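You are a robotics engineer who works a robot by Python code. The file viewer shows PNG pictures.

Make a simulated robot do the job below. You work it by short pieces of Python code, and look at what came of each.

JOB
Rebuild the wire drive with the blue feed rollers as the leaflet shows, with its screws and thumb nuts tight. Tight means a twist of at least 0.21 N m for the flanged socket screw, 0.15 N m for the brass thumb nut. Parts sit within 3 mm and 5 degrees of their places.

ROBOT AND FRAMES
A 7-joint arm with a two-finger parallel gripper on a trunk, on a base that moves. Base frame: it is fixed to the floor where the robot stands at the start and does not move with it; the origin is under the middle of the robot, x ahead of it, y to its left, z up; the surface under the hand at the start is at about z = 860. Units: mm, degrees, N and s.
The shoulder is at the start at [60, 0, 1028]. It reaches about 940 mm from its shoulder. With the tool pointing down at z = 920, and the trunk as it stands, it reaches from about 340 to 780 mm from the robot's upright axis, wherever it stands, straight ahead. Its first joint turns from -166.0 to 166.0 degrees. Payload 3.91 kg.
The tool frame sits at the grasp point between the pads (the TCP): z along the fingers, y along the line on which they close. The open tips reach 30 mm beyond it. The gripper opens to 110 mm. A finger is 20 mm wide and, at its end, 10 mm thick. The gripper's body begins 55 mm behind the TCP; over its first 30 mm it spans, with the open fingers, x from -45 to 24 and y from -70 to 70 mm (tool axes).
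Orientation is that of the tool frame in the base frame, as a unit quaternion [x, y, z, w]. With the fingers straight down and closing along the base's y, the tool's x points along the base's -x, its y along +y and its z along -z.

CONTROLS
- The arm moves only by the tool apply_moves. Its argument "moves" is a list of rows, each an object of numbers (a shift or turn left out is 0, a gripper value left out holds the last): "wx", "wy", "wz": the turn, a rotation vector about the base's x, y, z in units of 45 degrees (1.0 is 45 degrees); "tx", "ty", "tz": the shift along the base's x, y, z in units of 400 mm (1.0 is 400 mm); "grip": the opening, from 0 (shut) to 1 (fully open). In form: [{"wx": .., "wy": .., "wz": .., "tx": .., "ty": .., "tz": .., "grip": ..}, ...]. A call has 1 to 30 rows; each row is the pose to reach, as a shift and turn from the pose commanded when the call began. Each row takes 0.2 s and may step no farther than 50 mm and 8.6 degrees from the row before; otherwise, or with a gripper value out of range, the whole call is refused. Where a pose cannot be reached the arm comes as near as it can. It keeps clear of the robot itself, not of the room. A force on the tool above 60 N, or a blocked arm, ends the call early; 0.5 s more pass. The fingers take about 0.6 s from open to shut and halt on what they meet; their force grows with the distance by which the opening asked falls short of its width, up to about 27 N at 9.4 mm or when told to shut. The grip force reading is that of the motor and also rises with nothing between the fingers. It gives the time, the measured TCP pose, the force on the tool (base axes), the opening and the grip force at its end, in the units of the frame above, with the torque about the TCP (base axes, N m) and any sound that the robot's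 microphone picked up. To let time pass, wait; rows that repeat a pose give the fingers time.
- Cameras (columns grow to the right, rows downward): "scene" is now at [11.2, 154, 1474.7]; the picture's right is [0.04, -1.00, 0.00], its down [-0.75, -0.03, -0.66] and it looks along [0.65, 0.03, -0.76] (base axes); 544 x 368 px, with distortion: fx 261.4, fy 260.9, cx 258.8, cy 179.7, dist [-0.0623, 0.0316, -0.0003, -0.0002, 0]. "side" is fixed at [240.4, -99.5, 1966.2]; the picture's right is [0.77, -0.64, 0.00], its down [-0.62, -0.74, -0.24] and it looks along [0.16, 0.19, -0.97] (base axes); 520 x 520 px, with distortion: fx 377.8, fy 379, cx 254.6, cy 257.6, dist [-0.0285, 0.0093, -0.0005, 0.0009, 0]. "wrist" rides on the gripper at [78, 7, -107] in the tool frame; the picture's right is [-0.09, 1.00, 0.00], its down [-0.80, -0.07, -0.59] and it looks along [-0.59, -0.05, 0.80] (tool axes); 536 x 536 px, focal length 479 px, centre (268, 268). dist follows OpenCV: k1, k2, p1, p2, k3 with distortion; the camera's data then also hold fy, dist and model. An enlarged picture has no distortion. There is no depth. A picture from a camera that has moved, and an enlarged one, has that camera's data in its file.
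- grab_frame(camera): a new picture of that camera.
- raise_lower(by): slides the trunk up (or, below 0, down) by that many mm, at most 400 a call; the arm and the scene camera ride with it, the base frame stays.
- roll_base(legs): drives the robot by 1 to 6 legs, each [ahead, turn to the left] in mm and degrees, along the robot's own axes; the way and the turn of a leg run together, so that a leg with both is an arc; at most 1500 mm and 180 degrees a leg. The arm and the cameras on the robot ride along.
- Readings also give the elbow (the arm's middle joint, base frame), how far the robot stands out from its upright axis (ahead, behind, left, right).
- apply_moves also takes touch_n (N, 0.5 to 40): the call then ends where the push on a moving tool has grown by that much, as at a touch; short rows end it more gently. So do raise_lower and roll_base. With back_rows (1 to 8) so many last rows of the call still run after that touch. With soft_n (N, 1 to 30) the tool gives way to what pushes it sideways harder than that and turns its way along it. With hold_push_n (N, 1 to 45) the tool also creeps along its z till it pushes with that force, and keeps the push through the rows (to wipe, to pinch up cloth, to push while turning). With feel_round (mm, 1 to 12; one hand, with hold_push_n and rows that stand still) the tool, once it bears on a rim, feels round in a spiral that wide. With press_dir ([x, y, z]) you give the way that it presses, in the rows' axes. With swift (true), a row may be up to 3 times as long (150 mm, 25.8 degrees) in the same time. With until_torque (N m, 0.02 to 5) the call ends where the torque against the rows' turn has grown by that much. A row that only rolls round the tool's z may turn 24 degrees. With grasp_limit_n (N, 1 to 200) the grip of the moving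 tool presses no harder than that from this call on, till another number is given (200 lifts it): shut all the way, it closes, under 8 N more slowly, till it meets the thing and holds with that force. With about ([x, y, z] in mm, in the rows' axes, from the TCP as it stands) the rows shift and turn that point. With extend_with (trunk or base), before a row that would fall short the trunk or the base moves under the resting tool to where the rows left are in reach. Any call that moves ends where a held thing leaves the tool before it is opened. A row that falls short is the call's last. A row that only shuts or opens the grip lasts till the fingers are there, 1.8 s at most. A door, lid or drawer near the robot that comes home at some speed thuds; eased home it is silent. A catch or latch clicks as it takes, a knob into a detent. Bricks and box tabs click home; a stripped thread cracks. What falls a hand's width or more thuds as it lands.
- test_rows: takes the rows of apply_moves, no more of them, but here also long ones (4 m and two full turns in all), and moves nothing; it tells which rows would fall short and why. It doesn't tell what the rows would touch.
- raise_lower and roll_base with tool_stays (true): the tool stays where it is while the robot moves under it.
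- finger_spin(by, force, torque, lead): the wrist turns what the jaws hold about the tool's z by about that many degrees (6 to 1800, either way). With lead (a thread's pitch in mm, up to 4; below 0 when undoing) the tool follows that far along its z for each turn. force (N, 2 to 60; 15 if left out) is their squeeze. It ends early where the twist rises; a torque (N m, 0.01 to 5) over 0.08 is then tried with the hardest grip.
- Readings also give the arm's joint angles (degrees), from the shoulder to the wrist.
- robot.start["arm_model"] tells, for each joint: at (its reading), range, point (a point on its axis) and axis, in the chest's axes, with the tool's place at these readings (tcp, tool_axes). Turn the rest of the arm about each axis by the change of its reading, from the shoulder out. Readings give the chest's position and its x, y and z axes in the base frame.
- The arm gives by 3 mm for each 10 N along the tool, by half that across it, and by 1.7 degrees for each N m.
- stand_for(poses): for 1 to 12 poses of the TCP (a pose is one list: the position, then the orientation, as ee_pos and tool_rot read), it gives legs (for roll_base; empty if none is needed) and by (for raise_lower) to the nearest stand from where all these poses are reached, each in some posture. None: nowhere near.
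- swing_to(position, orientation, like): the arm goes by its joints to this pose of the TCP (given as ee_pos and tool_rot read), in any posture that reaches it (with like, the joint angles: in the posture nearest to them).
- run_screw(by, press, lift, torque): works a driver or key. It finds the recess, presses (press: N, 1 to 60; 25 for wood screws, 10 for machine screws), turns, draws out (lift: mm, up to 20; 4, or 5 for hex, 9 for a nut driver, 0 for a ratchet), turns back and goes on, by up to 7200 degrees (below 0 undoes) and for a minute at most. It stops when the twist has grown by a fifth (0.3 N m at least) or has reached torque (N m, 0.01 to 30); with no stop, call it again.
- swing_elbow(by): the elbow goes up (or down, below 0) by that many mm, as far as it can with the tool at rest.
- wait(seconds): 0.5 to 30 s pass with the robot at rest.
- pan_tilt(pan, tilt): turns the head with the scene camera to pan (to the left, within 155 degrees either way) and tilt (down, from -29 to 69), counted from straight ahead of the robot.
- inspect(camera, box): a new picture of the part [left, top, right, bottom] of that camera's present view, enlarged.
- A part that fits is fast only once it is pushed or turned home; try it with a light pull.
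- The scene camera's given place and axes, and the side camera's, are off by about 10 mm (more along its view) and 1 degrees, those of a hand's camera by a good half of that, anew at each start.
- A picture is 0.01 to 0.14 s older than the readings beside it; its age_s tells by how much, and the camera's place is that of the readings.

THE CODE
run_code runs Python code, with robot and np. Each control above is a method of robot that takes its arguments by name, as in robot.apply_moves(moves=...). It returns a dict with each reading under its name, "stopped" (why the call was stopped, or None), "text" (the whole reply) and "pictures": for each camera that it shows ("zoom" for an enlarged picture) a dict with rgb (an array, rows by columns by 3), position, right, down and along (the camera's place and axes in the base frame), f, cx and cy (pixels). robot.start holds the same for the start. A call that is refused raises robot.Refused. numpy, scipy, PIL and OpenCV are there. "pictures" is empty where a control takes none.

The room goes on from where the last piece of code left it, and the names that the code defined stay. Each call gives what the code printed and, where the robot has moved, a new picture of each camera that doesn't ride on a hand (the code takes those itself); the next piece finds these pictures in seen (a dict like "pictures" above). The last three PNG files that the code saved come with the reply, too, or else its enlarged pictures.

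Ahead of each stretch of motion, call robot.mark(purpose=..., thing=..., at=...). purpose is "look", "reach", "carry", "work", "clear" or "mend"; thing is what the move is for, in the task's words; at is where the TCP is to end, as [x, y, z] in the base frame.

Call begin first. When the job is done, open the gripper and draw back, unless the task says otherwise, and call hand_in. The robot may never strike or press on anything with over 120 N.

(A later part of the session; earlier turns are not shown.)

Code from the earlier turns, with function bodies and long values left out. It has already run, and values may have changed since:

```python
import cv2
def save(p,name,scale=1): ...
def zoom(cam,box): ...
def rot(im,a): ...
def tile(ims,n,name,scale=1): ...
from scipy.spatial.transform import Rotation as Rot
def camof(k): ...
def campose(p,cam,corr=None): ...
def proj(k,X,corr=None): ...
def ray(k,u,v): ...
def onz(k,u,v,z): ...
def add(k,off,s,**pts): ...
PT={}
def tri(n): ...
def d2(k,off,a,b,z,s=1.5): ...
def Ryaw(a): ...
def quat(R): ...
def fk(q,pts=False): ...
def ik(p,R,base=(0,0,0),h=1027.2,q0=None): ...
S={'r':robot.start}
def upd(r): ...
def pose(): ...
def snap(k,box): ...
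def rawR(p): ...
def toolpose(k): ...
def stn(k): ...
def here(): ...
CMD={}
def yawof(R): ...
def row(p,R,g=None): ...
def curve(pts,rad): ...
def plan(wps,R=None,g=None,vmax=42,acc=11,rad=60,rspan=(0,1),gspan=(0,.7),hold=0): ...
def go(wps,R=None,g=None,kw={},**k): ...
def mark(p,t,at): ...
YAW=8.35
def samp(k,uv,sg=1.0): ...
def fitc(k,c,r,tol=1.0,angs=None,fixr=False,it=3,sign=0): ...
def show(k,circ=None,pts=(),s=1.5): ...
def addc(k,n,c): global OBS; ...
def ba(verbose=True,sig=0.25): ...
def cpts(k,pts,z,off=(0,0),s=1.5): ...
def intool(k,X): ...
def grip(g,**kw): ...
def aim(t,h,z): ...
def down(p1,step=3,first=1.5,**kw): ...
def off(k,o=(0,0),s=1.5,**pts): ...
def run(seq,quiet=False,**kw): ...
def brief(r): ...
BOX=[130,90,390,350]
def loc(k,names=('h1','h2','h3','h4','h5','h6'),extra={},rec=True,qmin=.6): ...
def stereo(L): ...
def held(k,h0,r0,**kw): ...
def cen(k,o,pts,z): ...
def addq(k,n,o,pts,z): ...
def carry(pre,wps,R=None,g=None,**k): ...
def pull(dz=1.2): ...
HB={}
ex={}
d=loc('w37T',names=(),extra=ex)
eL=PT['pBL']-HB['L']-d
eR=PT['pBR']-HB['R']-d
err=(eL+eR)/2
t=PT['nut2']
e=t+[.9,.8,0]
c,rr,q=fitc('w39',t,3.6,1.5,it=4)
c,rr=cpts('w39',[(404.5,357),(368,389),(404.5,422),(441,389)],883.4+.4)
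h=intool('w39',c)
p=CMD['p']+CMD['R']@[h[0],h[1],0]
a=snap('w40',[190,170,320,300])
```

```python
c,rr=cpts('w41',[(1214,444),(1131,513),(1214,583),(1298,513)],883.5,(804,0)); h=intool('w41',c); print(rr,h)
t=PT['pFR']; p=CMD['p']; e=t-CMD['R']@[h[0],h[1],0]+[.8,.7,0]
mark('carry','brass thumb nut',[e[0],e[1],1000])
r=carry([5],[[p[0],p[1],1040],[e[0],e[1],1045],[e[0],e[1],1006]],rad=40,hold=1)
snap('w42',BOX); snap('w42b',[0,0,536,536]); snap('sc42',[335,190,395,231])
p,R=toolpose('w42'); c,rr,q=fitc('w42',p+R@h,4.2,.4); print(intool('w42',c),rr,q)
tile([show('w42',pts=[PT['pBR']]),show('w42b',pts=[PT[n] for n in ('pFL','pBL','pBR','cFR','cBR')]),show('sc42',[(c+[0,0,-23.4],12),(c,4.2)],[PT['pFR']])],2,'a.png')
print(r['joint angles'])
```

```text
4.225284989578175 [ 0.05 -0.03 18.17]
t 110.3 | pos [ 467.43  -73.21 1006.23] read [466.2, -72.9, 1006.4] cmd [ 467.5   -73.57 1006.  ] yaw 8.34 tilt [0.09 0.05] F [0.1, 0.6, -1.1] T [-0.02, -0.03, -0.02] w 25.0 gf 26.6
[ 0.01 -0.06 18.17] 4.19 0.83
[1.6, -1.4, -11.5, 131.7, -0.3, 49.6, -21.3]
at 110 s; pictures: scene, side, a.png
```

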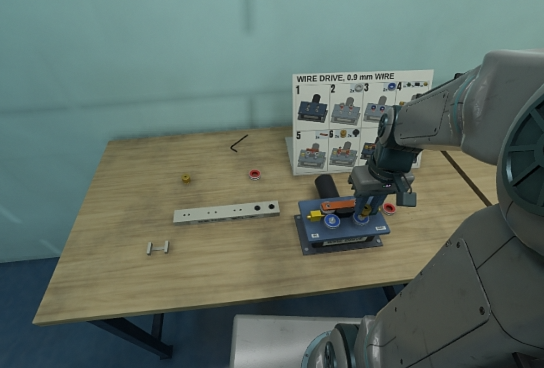

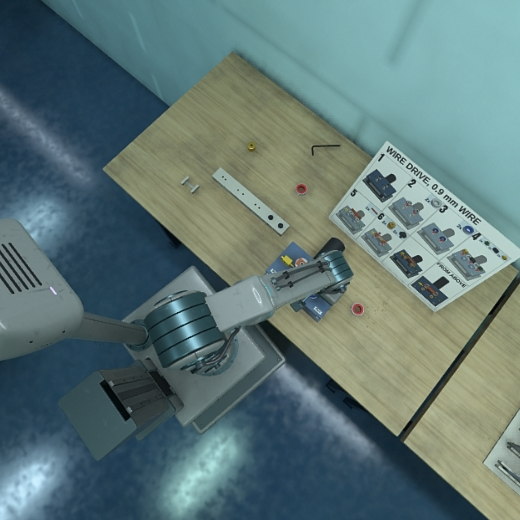

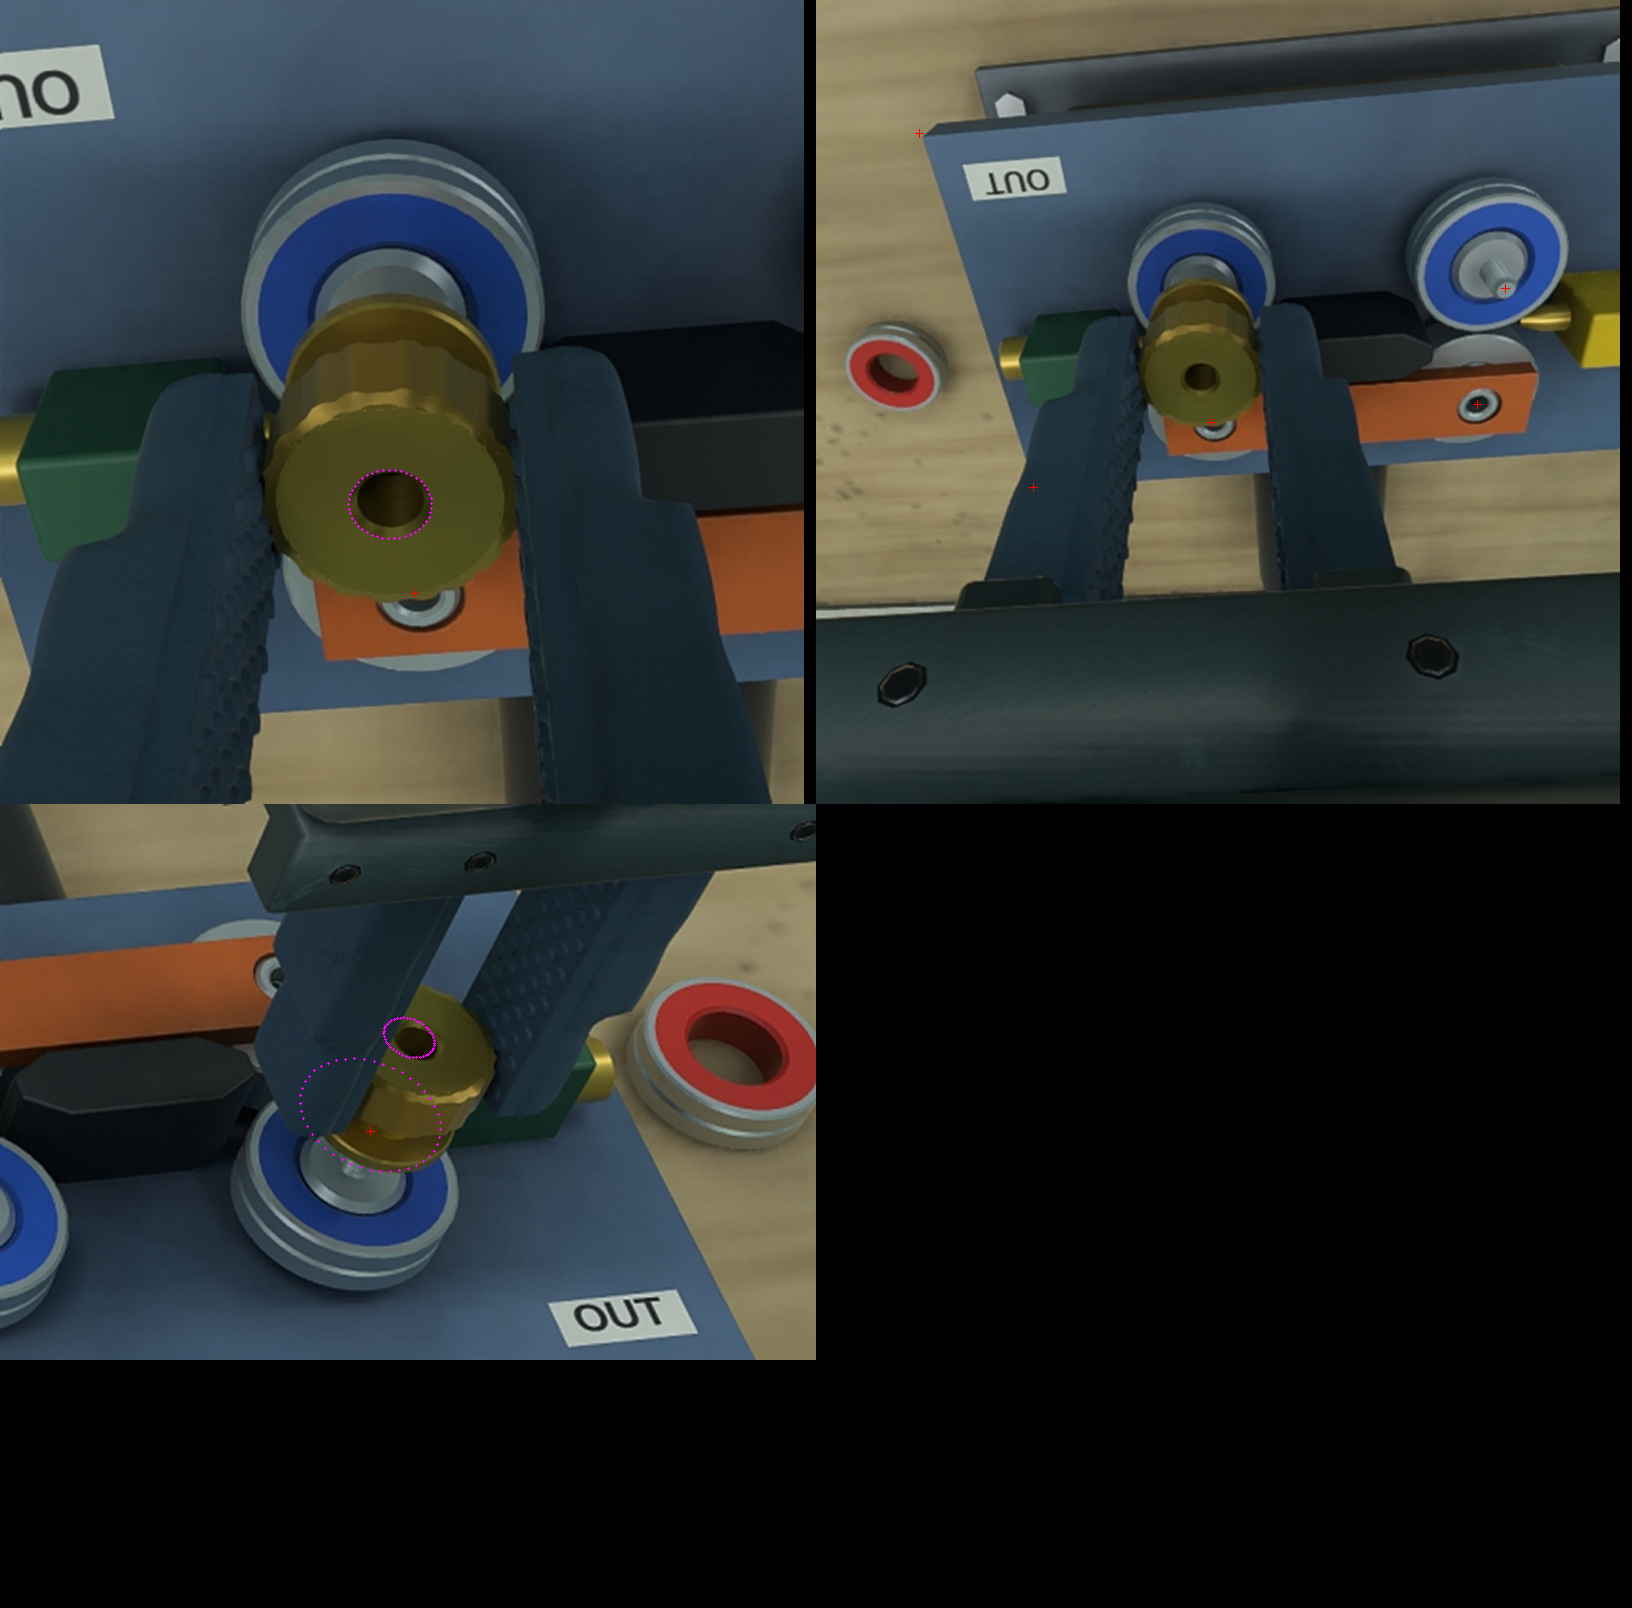

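```python
d=loc('w42b',names=(),extra=dict(cFR=(923.5-816,136),pFL=(1505.5-816,290),pBL=(1479-816,406),pBR=(1215-816,424)))
p,R=toolpose('w42'); X=p+d+R@[0,-.05,41.4]; err=PT['pFR']-X; print('err',err)
c,rr,q=fitc('w42',PT['pFR']-d+[0,0,-11.4],7.7,.6,angs=np.arange(130,245,3)); print(c+d-PT['pFR'],rr,q)
c,rr,q=fitc('w42',PT['pFR']-d+[0,0,-12.3],16.45,.8,angs=np.arange(80,290,3),sign=1); print(c+d-PT['pFR'],rr,q)
assert np.abs(err[:2]).max()<2
r=down(CMD['p']+[err[0],err[1],-12],first=1,step=2,touch_n=3)
tile([snap('w43',BOX),snap('sc43',[335,190,395,231])],2,'a.png',1.5)
```

```text
true-read [-0.6  -0.6   0.27] rms 0.61993555965515
err [-0.26 -0.48 -4.48]
[  0.29  -0.15 -11.4 ] 7.8 0.87
[  0.33   0.16 -12.3 ] 16.5 0.99
t 112.5 | pos [466.4  -74.73 993.92] read [466.4, -74.2, 992.7] cmd [467.23 -74.05 994.  ] yaw 8.48 tilt [0.08 0.1 ] F [0.5, 2.4, -1.9] T [0.05, 0.0, 0.01] w 25.0 gf 26.8
   >> stopped in row 7: the force on the tool changed by as much as was asked; the commanded pose now lies on the row's line, as far along as the tool got
at 113 s; pictures: scene, side, a.png
```

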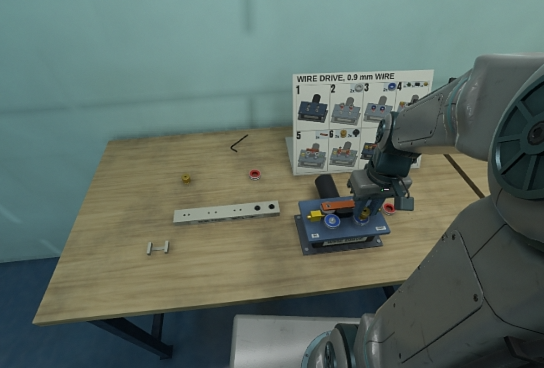

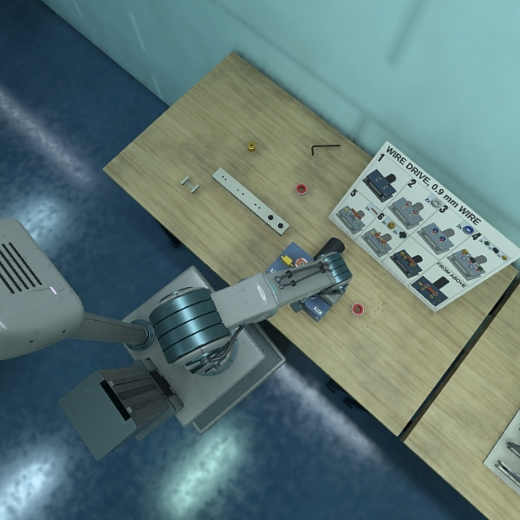

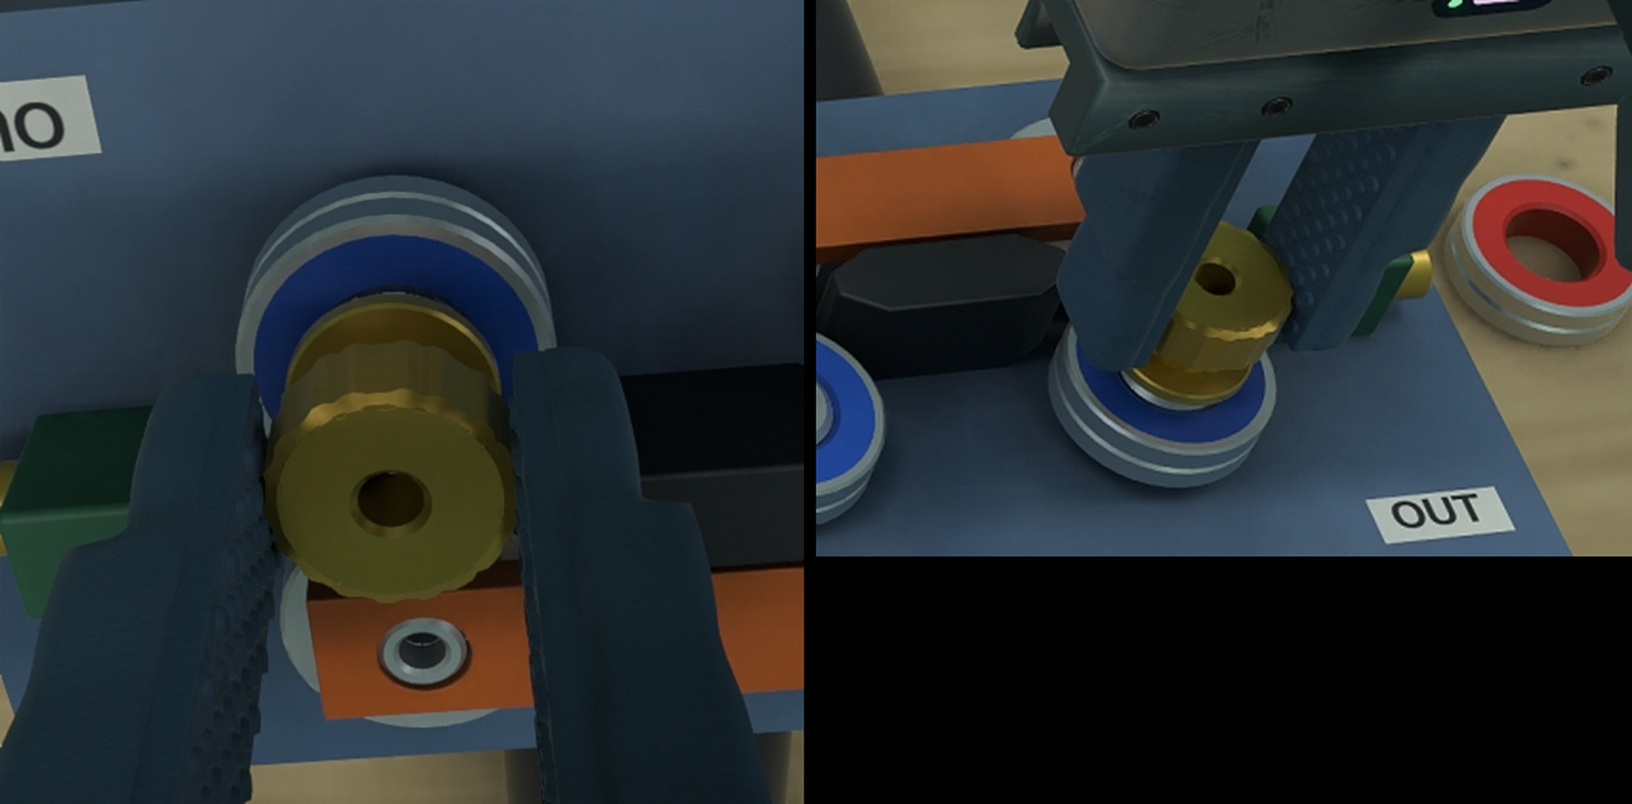

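```python
mark('work','brass thumb nut',CMD['p']+[0,0,-4])
def spin(**kw):
    r=upd(robot.finger_spin(**kw)); p,R=here(); CMD['p']=np.array([CMD['p'][0],CMD['p'][1],(p[2]+r['ee_pos'][2])/2]); CMD['R']=Ryaw((yawof(R)+yawof(pose()[1]))/2 if abs(yawof(R))<175 else yawof(R))
    brief(r); print(r['joint angles']); return r
r=spin(by=1800,lead=1.0,torque=0.25)
tile([snap('w44',BOX),snap('sc44',[335,190,395,231])],2,'a.png',1.5)
```

```text
t 175.8 | pos [467.1  -73.3  988.99] read [466.9, -73.5, 988.6] cmd [467.23 -74.05 988.79] yaw -1.38 tilt [-0.12 -0.28] F [0.5, -0.3, -0.4] T [0.01, -0.04, 0.0] w 39.8 gf 0.0
   >> mean force: [0.05, -0.04, 0.0]
   >> fingers rolled: 1432.0
   >> strokes: 12
   >> stopped: the twist at the wrist rose to the torque asked for
[6.5, 0.6, -6.6, 133.0, -0.3, 46.6, -11.5]
at 176 s; pictures: scene, side, a.png
```

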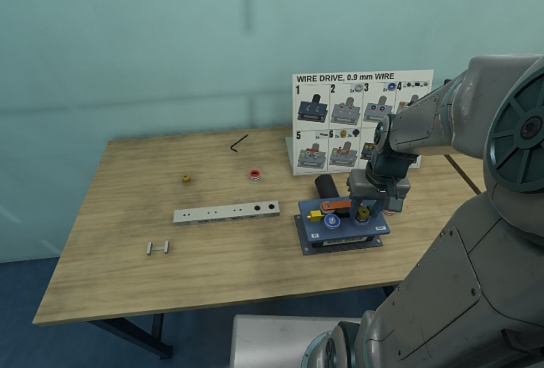

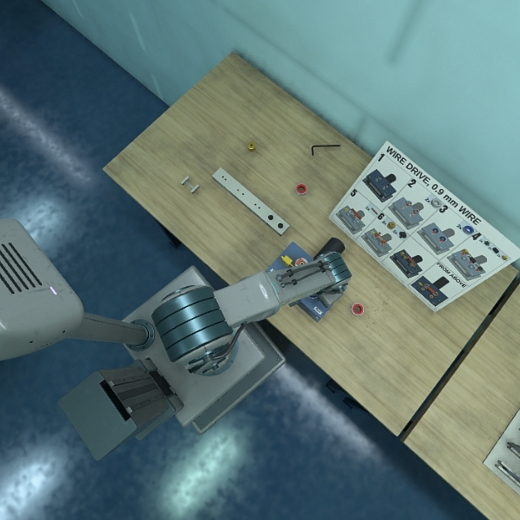

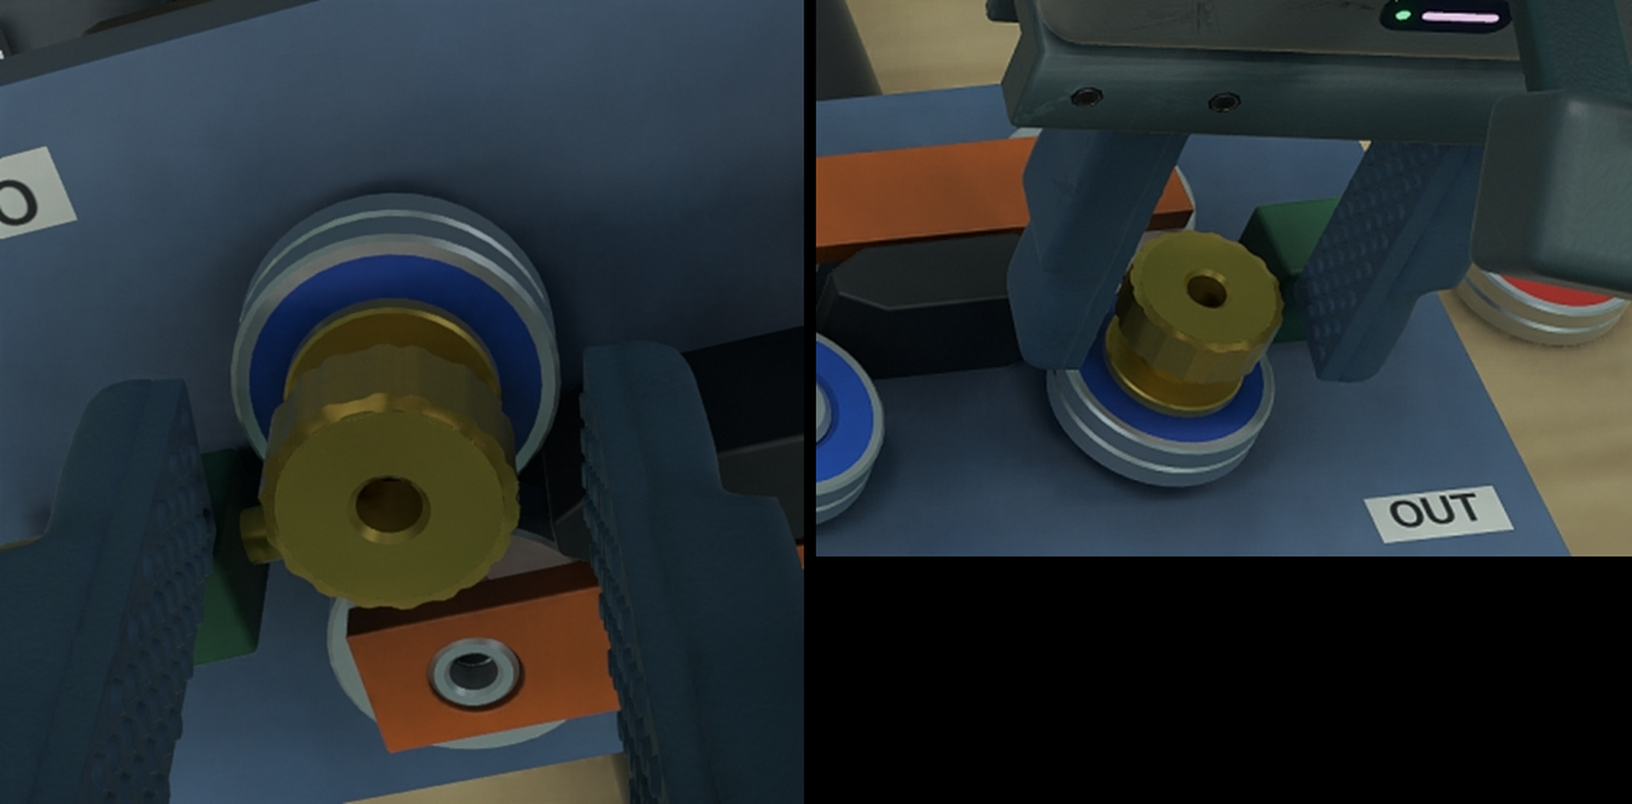

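```python
X,e=stereo([('w44',(390/1.5,510.5/1.5),0),('sc44',((1207.5-816)/1.5,288.5/1.5),0)]); print('nut top',X,e)
p=CMD['p']; t=PT['nut1']; e=t+[.9,.3,0]
mark('reach','second brass thumb nut',[e[0],e[1],901])
go([[p[0],p[1],1050],[e[0],e[1],1000],[e[0],e[1],925]],Ryaw(YAW),44,rad=42,rspan=(.15,.85),gspan=(.2,1),hold=1)
snap('w45',[190,130,320,260])
c,rr,q=fitc('w45',t+[0,0,-.8],3.4,1.8,it=5,sign=1); print(c,rr,q,intool('w45',c))
c,rr,q=fitc('w45',c+[0,0,.8],4.2,.4); print(c,rr,q,intool('w45',c))
save(show('w45'),'a.png')
```

```text
nut top [464.35 -73.06 975.83] 0.04863487944037381
t 179.9 | pos [645.99 406.44 925.39] read [647.1, 408.0, 924.6] cmd [646.53 407.08 925.  ] yaw 8.33 tilt [ 0.02 -0.51] F [0.6, 0.0, -1.3] T [-0.02, 0.02, -0.03] w 43.5 gf 0.1
[644.89 405.33 882.58] 3.36 0.89 [ 1.21 -0.56 42.81]
[644.91 405.33 883.38] 4.19 0.99 [ 1.19 -0.58 42.01]
at 180 s; pictures: scene, side, a.png
```

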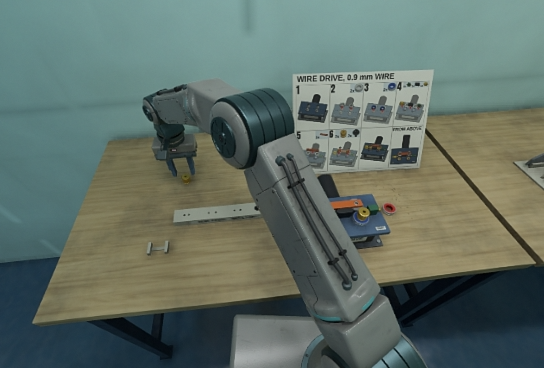

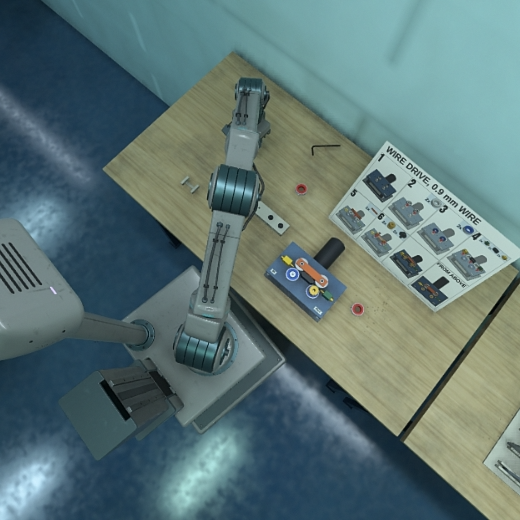

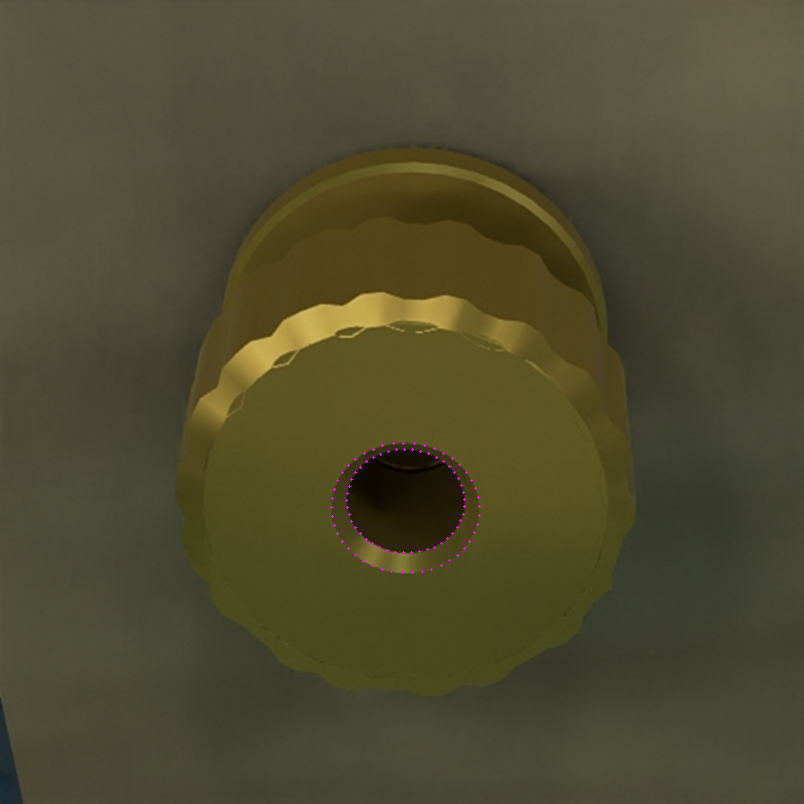

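```python
def tilts():
    Rs=[here()[1],pose()[1],np.array(S['r']['chest axes']).T@fk(np.array(S['r']['joint angles']))[1]]
    T=np.array([np.degrees(R[:2,2]) for R in Rs]); print('tilts',T.round(2).tolist()); return T.mean(0)
def retilt(f=.8):
    tx,ty=np.radians(tilts()*f); CMD['R']=Rot.from_rotvec([ty,-tx,0]).as_matrix()@Ryaw(yawof(CMD['R'])); print(np.degrees(CMD['R'][:2,2]))
o,v=ray('sc44',(1207.5-816)/1.5,288.5/1.5); print('nut top by head cam',o+v*np.linalg.norm((PT['pFR']-o)[:2])/np.linalg.norm(v[:2]))
retilt()
e=c-toolpose('w45')[0]; p=CMD['p']+[e[0]-.1,e[1]+.1,0]; p[2]=901.5
go([p],Ryaw(YAW),acc=7,hold=1)
r=grip(0); assert 23<r['width']<27
snap('w46',[190,170,320,300]); p,R=toolpose('w46')
c,rr,q=fitc('w46',p+R@[0,0,18.9],3.4,1.5,it=5,sign=1); c,rr,q=fitc('w46',c+[0,0,.8],4.2,.4); h=intool('w46',c); print(h,rr,q)
t=PT['pFL']; p=CMD['p']; e=t-CMD['R']@[h[0],h[1],0]+[.7,.5,0]
mark('carry','second brass thumb nut',[e[0],e[1],994])
r=carry([5],[[p[0],p[1],1010],[e[0],e[1],1055],[e[0],e[1],1006]],rad=42,hold=1)
snap('w47',BOX); snap('w47b',[0,0,536,536]); tilts()
p,R=toolpose('w47'); c,rr,q=fitc('w47',p+R@h,4.2,.4); print(intool('w47',c),rr,q)
tile([show('w47',pts=[PT['pBL']]),show('w47b',pts=[PT[n] for n in ('pBL','pBR','cFL','cBL','rFR')]),show('w46')],2,'a.png')
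```

```text
nut top by head cam [466.56 -74.45 972.76]
tilts [[0.02, -0.51], [-0.06, -0.69], [-0.09, -0.61]]
[-0.04 -0.48]
t 181.0 | pos [644.93 408.13 902.3 ] read [645.3, 407.1, 901.3] cmd [645.35 406.06 901.5 ] yaw 8.33 tilt [-0.07  0.02] F [0.0, 0.3, 0.1] T [0.03, -0.04, 0.0] w 43.5 gf 0.0
t 181.8 | pos [644.95 408.37 902.72] read [645.4, 407.4, 901.7] cmd [645.35 406.06 901.5 ] yaw 8.33 tilt [-0.06 -0.01] F [-0.5, -0.1, 0.9] T [0.0, 0.0, -0.01] w 25.1 gf 27.6
   >> mean force: [0.09, -0.02, 0.11]
[-0.1  -0.05 18.1 ] 4.19 0.97
t 185.9 | pos [ 456.27   -2.61 1005.62] read [456.0, -2.4, 1005.6] cmd [ 456.8    -2.43 1006.  ] yaw 8.26 tilt [-0.05 -0.1 ] F [-0.4, 0.4, -0.8] T [0.03, -0.02, -0.02] w 25.1 gf 26.7
tilts [[-0.05, -0.1], [0.01, -0.11], [-0.1, -0.08]]
[-0.13 -0.05 18.1 ] 4.16 0.83
at 186 s; pictures: scene, side, a.png
```

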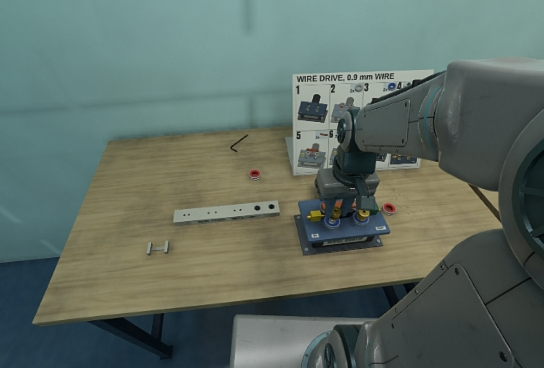

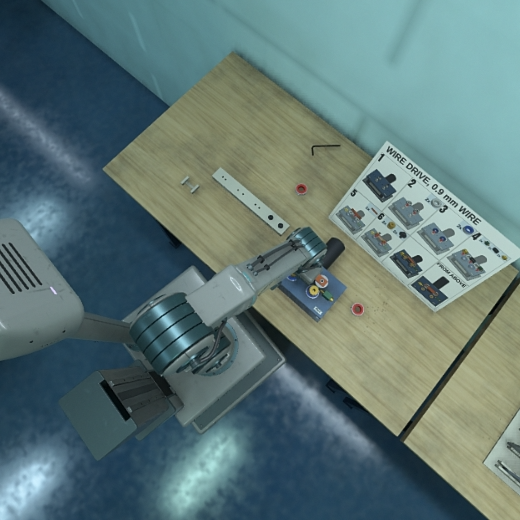

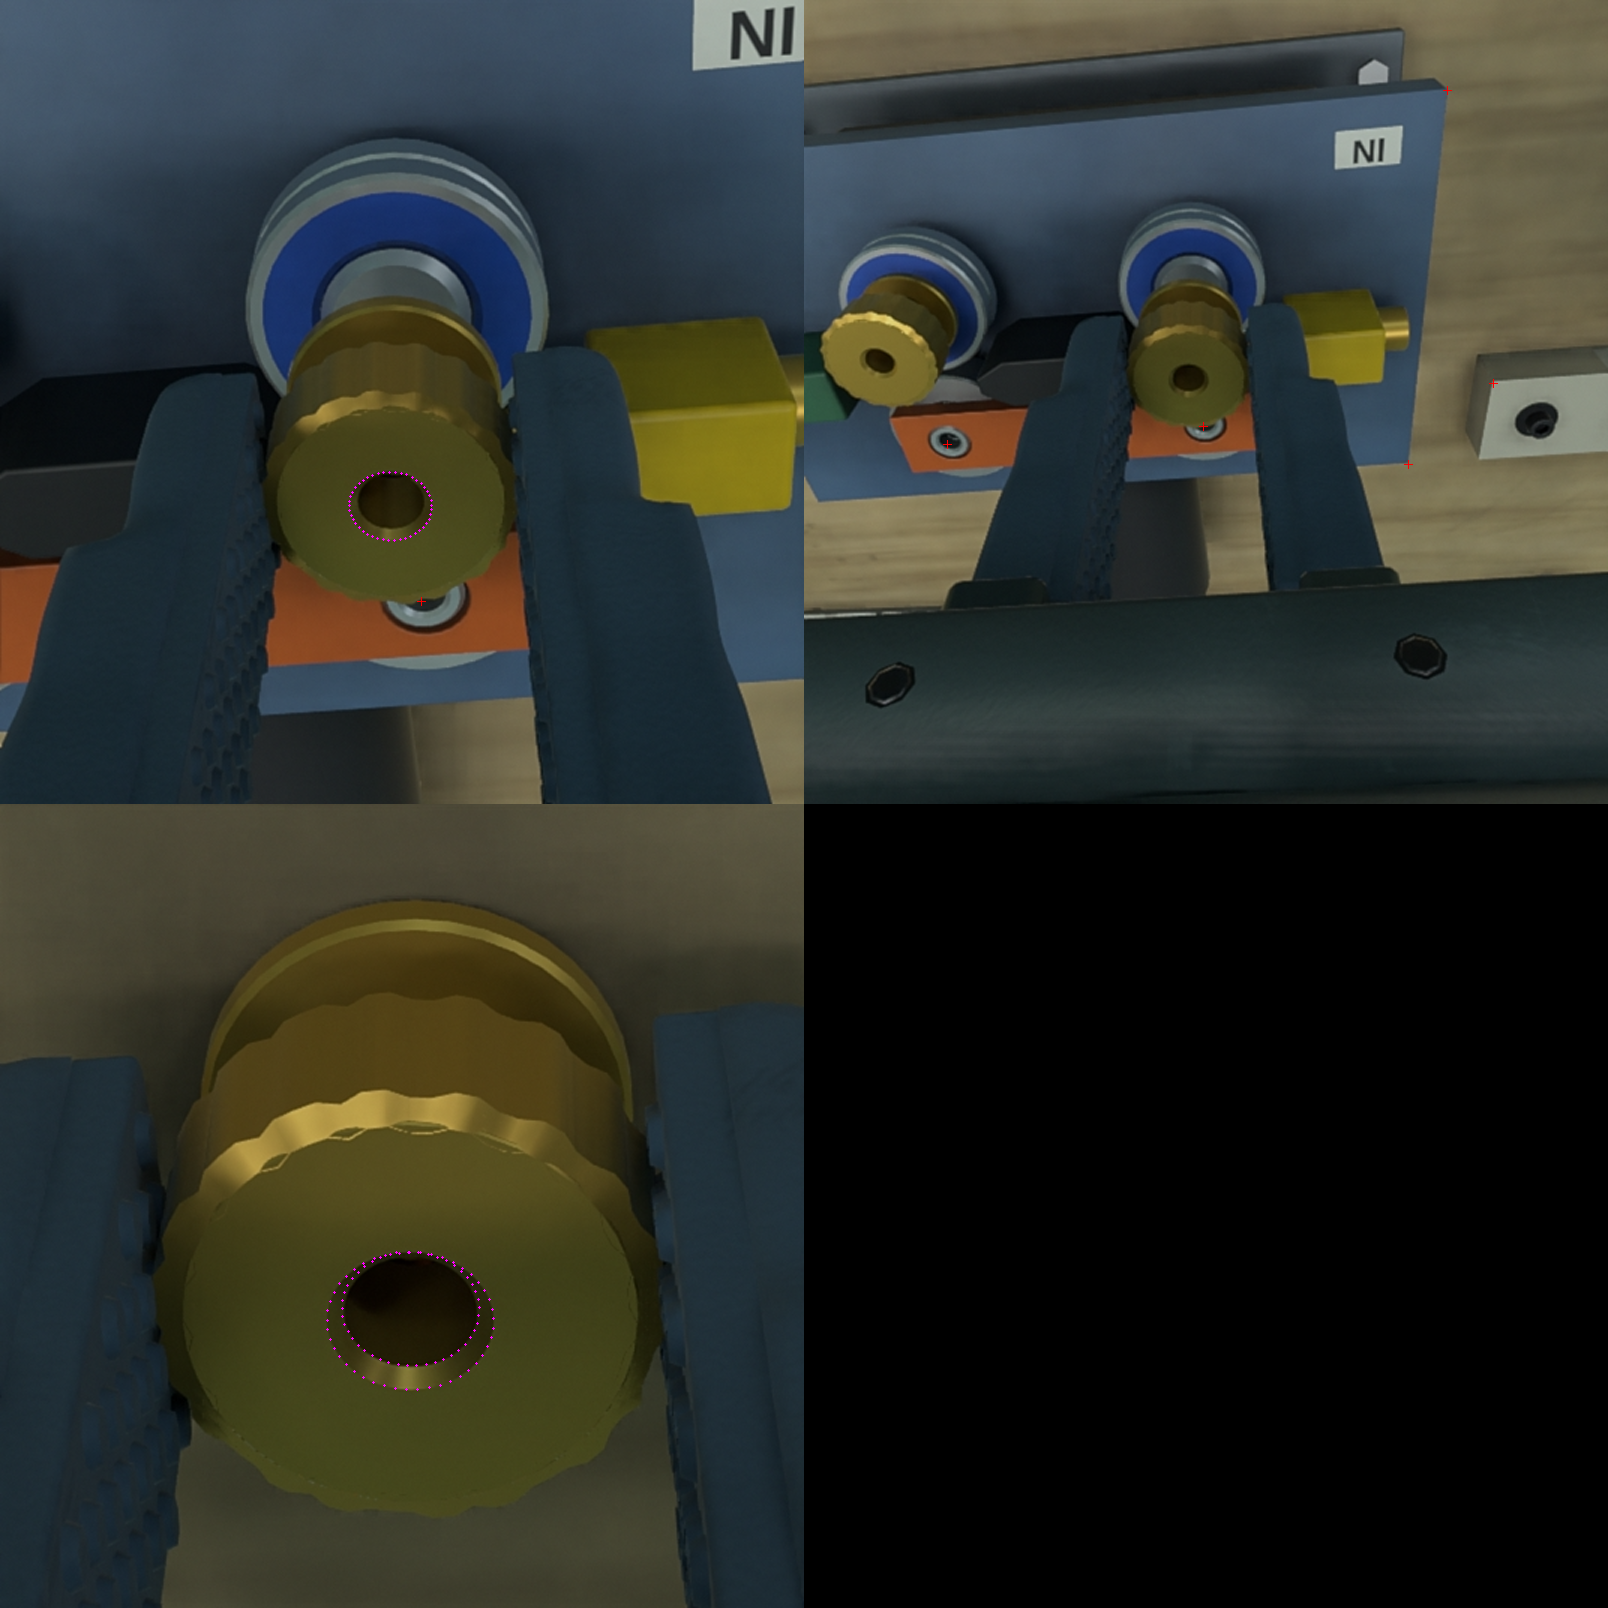

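```python
d=loc('w47b',names=(),extra=dict(cFL=(1447-804,90),cBL=(1409-804,463),pBR=(950-804,441.5),pBL=(1204.5-804,424),rFR=(1494-804,380.5)))
p,R=toolpose('w47'); X=p+d+R@[-.12,-.05,41.4]; err=PT['pFL']-X; print('err',err)
assert np.abs(err[:2]).max()<2
r=down(CMD['p']+[err[0]+.1,err[1]+.1,-13.5],first=1.5,step=2,touch_n=3)
a=snap('w48',BOX)
assert CMD['p'][2]<996
mark('work','second brass thumb nut',CMD['p']+[0,0,-4])
r=spin(by=1800,lead=1.0,torque=0.25)
tile([a,snap('w49',BOX),snap('sc49',[305,190,375,237]),snap('sc49s',[245,194,285,221])],2,'a.png',1.5)
```

```text
true-read [ 0.06 -0.33  1.08] rms 0.6213485498905396
err [-0.22  0.08 -4.7 ]
t 188.1 | pos [455.86  -3.34 993.84] read [456.5, -2.8, 994.3] cmd [456.69  -2.26 994.09] yaw 8.26 tilt [-0.11 -0.07] F [0.6, -0.7, 0.2] T [-0.03, 0.0, 0.04] w 25.1 gf 26.4
   >> stopped in row 7: the force on the tool changed by as much as was asked; the commanded pose now lies on the row's line, as far along as the tool got
t 249.8 | pos [457.36  -3.51 989.69] read [457.4, -3.2, 988.7] cmd [456.69  -2.26 989.19] yaw 13.66 tilt [-0.34  0.24] F [-0.1, 0.3, -1.4] T [0.01, 0.02, -0.03] w 39.9 gf 0.1
   >> mean force: [-0.16, 0.12, 0.14]
   >> fingers rolled: 1431.0
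   >> strokes: 11
   >> stopped: the twist at the wrist rose to the torque asked for
[0.0, -2.0, -0.6, 135.7, 0.3, 46.7, -14.5]
at 250 s; pictures: scene, side, a.png
```

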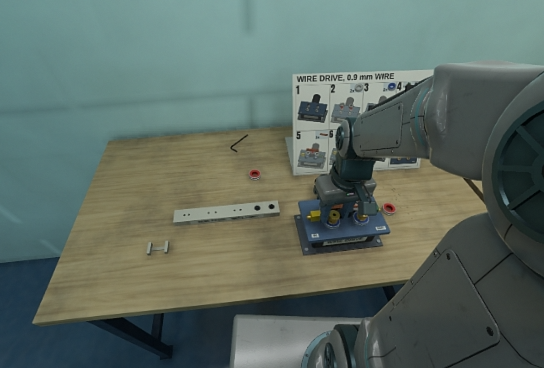

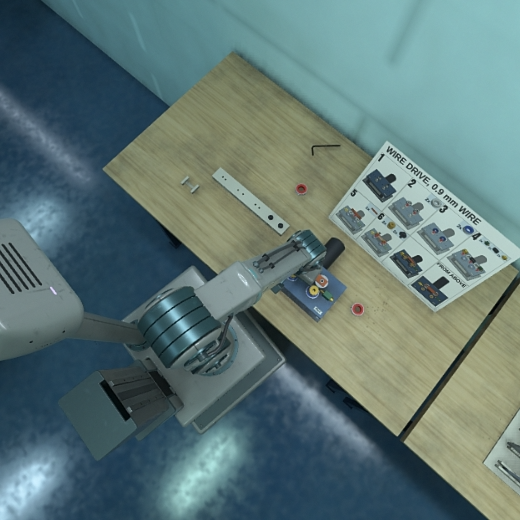

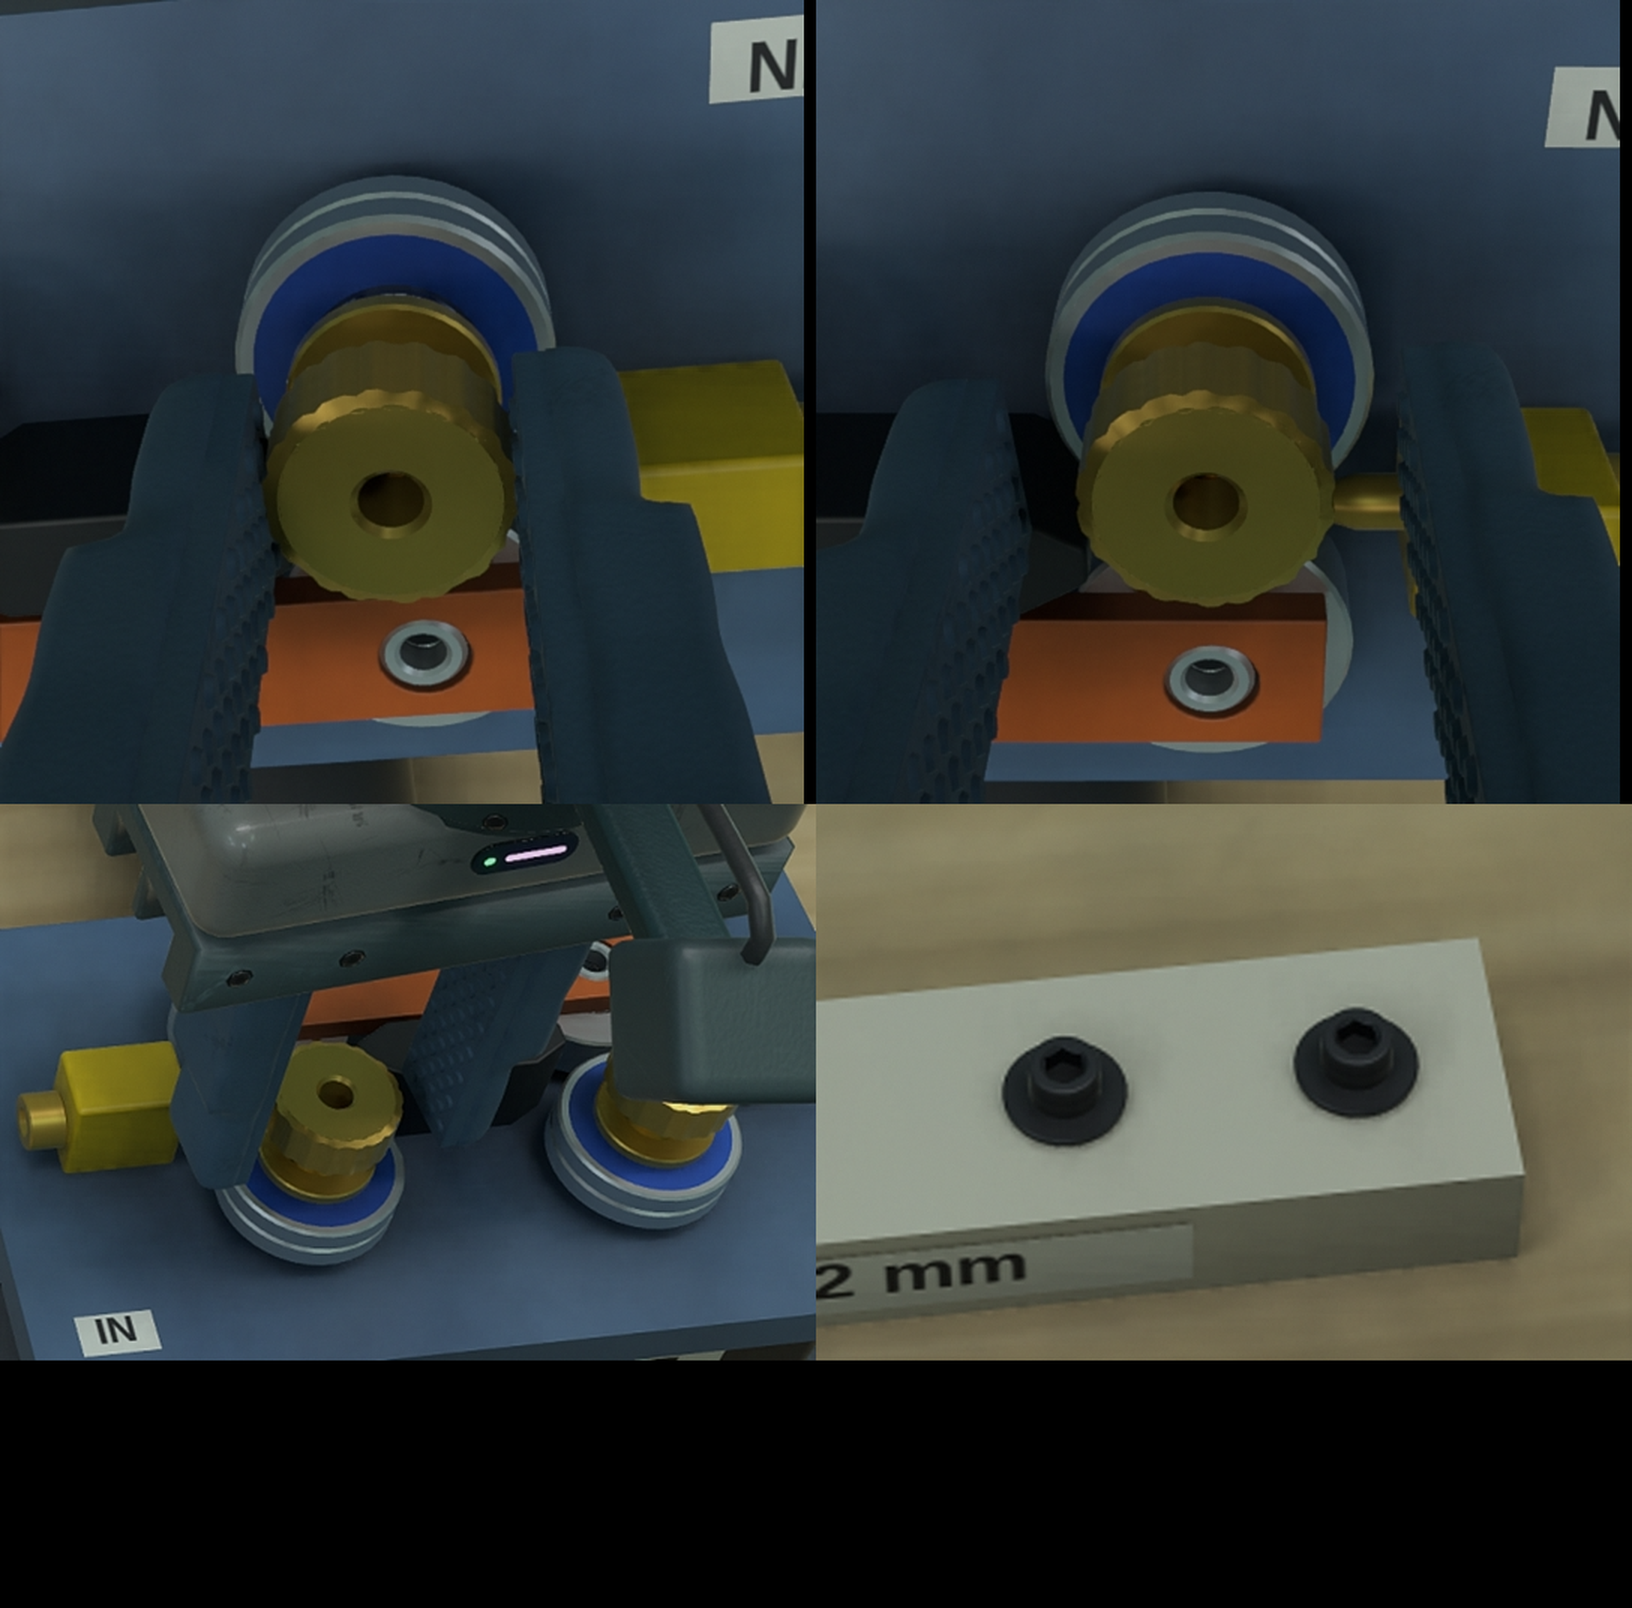

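```python
retilt(.9); CMD['p']=(here()[0]+pose()[0])/2+[.7,.3,0]
p=CMD['p']; t=PT['s2']; e=t+[.7,.3,0]
mark('reach','flanged socket screw',[e[0],e[1],912.5])
go([[p[0],p[1],1045],[e[0],e[1],1020],[e[0],e[1],927]],Ryaw(YAW),24,rad=42,rspan=(.15,.85),gspan=(.3,1),hold=1)
tilts()
SB=[200,150,310,260]
snap('w50',SB); snap('w50b',[80,60,440,420])
c,rr,q=fitc('w50',t+[0,0,-6.3],8.5,1.8,it=5,sign=1); print(c,rr,q,intool('w50',c))
def gam(im,g=.55): return (255*(im/255.)**g).astype(np.uint8)
tile([gam(show('w50')),show('w50b',pts=[PT['rFR'],PT['rBR'],PT['s1'],PT['s2']])],2,'a.png')
```

```text
tilts [[-0.34, 0.24], [-0.5, 0.29], [-0.4, 0.24]]
[-0.37  0.23]
t 252.6 | pos [539.73 139.4  928.27] read [540.5, 140.6, 927.3] cmd [541.14 139.95 927.  ] yaw 8.29 tilt [-0.18  0.2 ] F [0.6, -0.4, -0.3] T [0.0, 0.01, 0.01] w 23.7 gf 0.0
tilts [[-0.18, 0.2], [-0.24, 0.1], [-0.21, 0.19]]
[540.28 139.29 881.5 ] 8.71 0.77 [-0.65 -0.37 46.77]
at 253 s; pictures: scene, side, a.png
```

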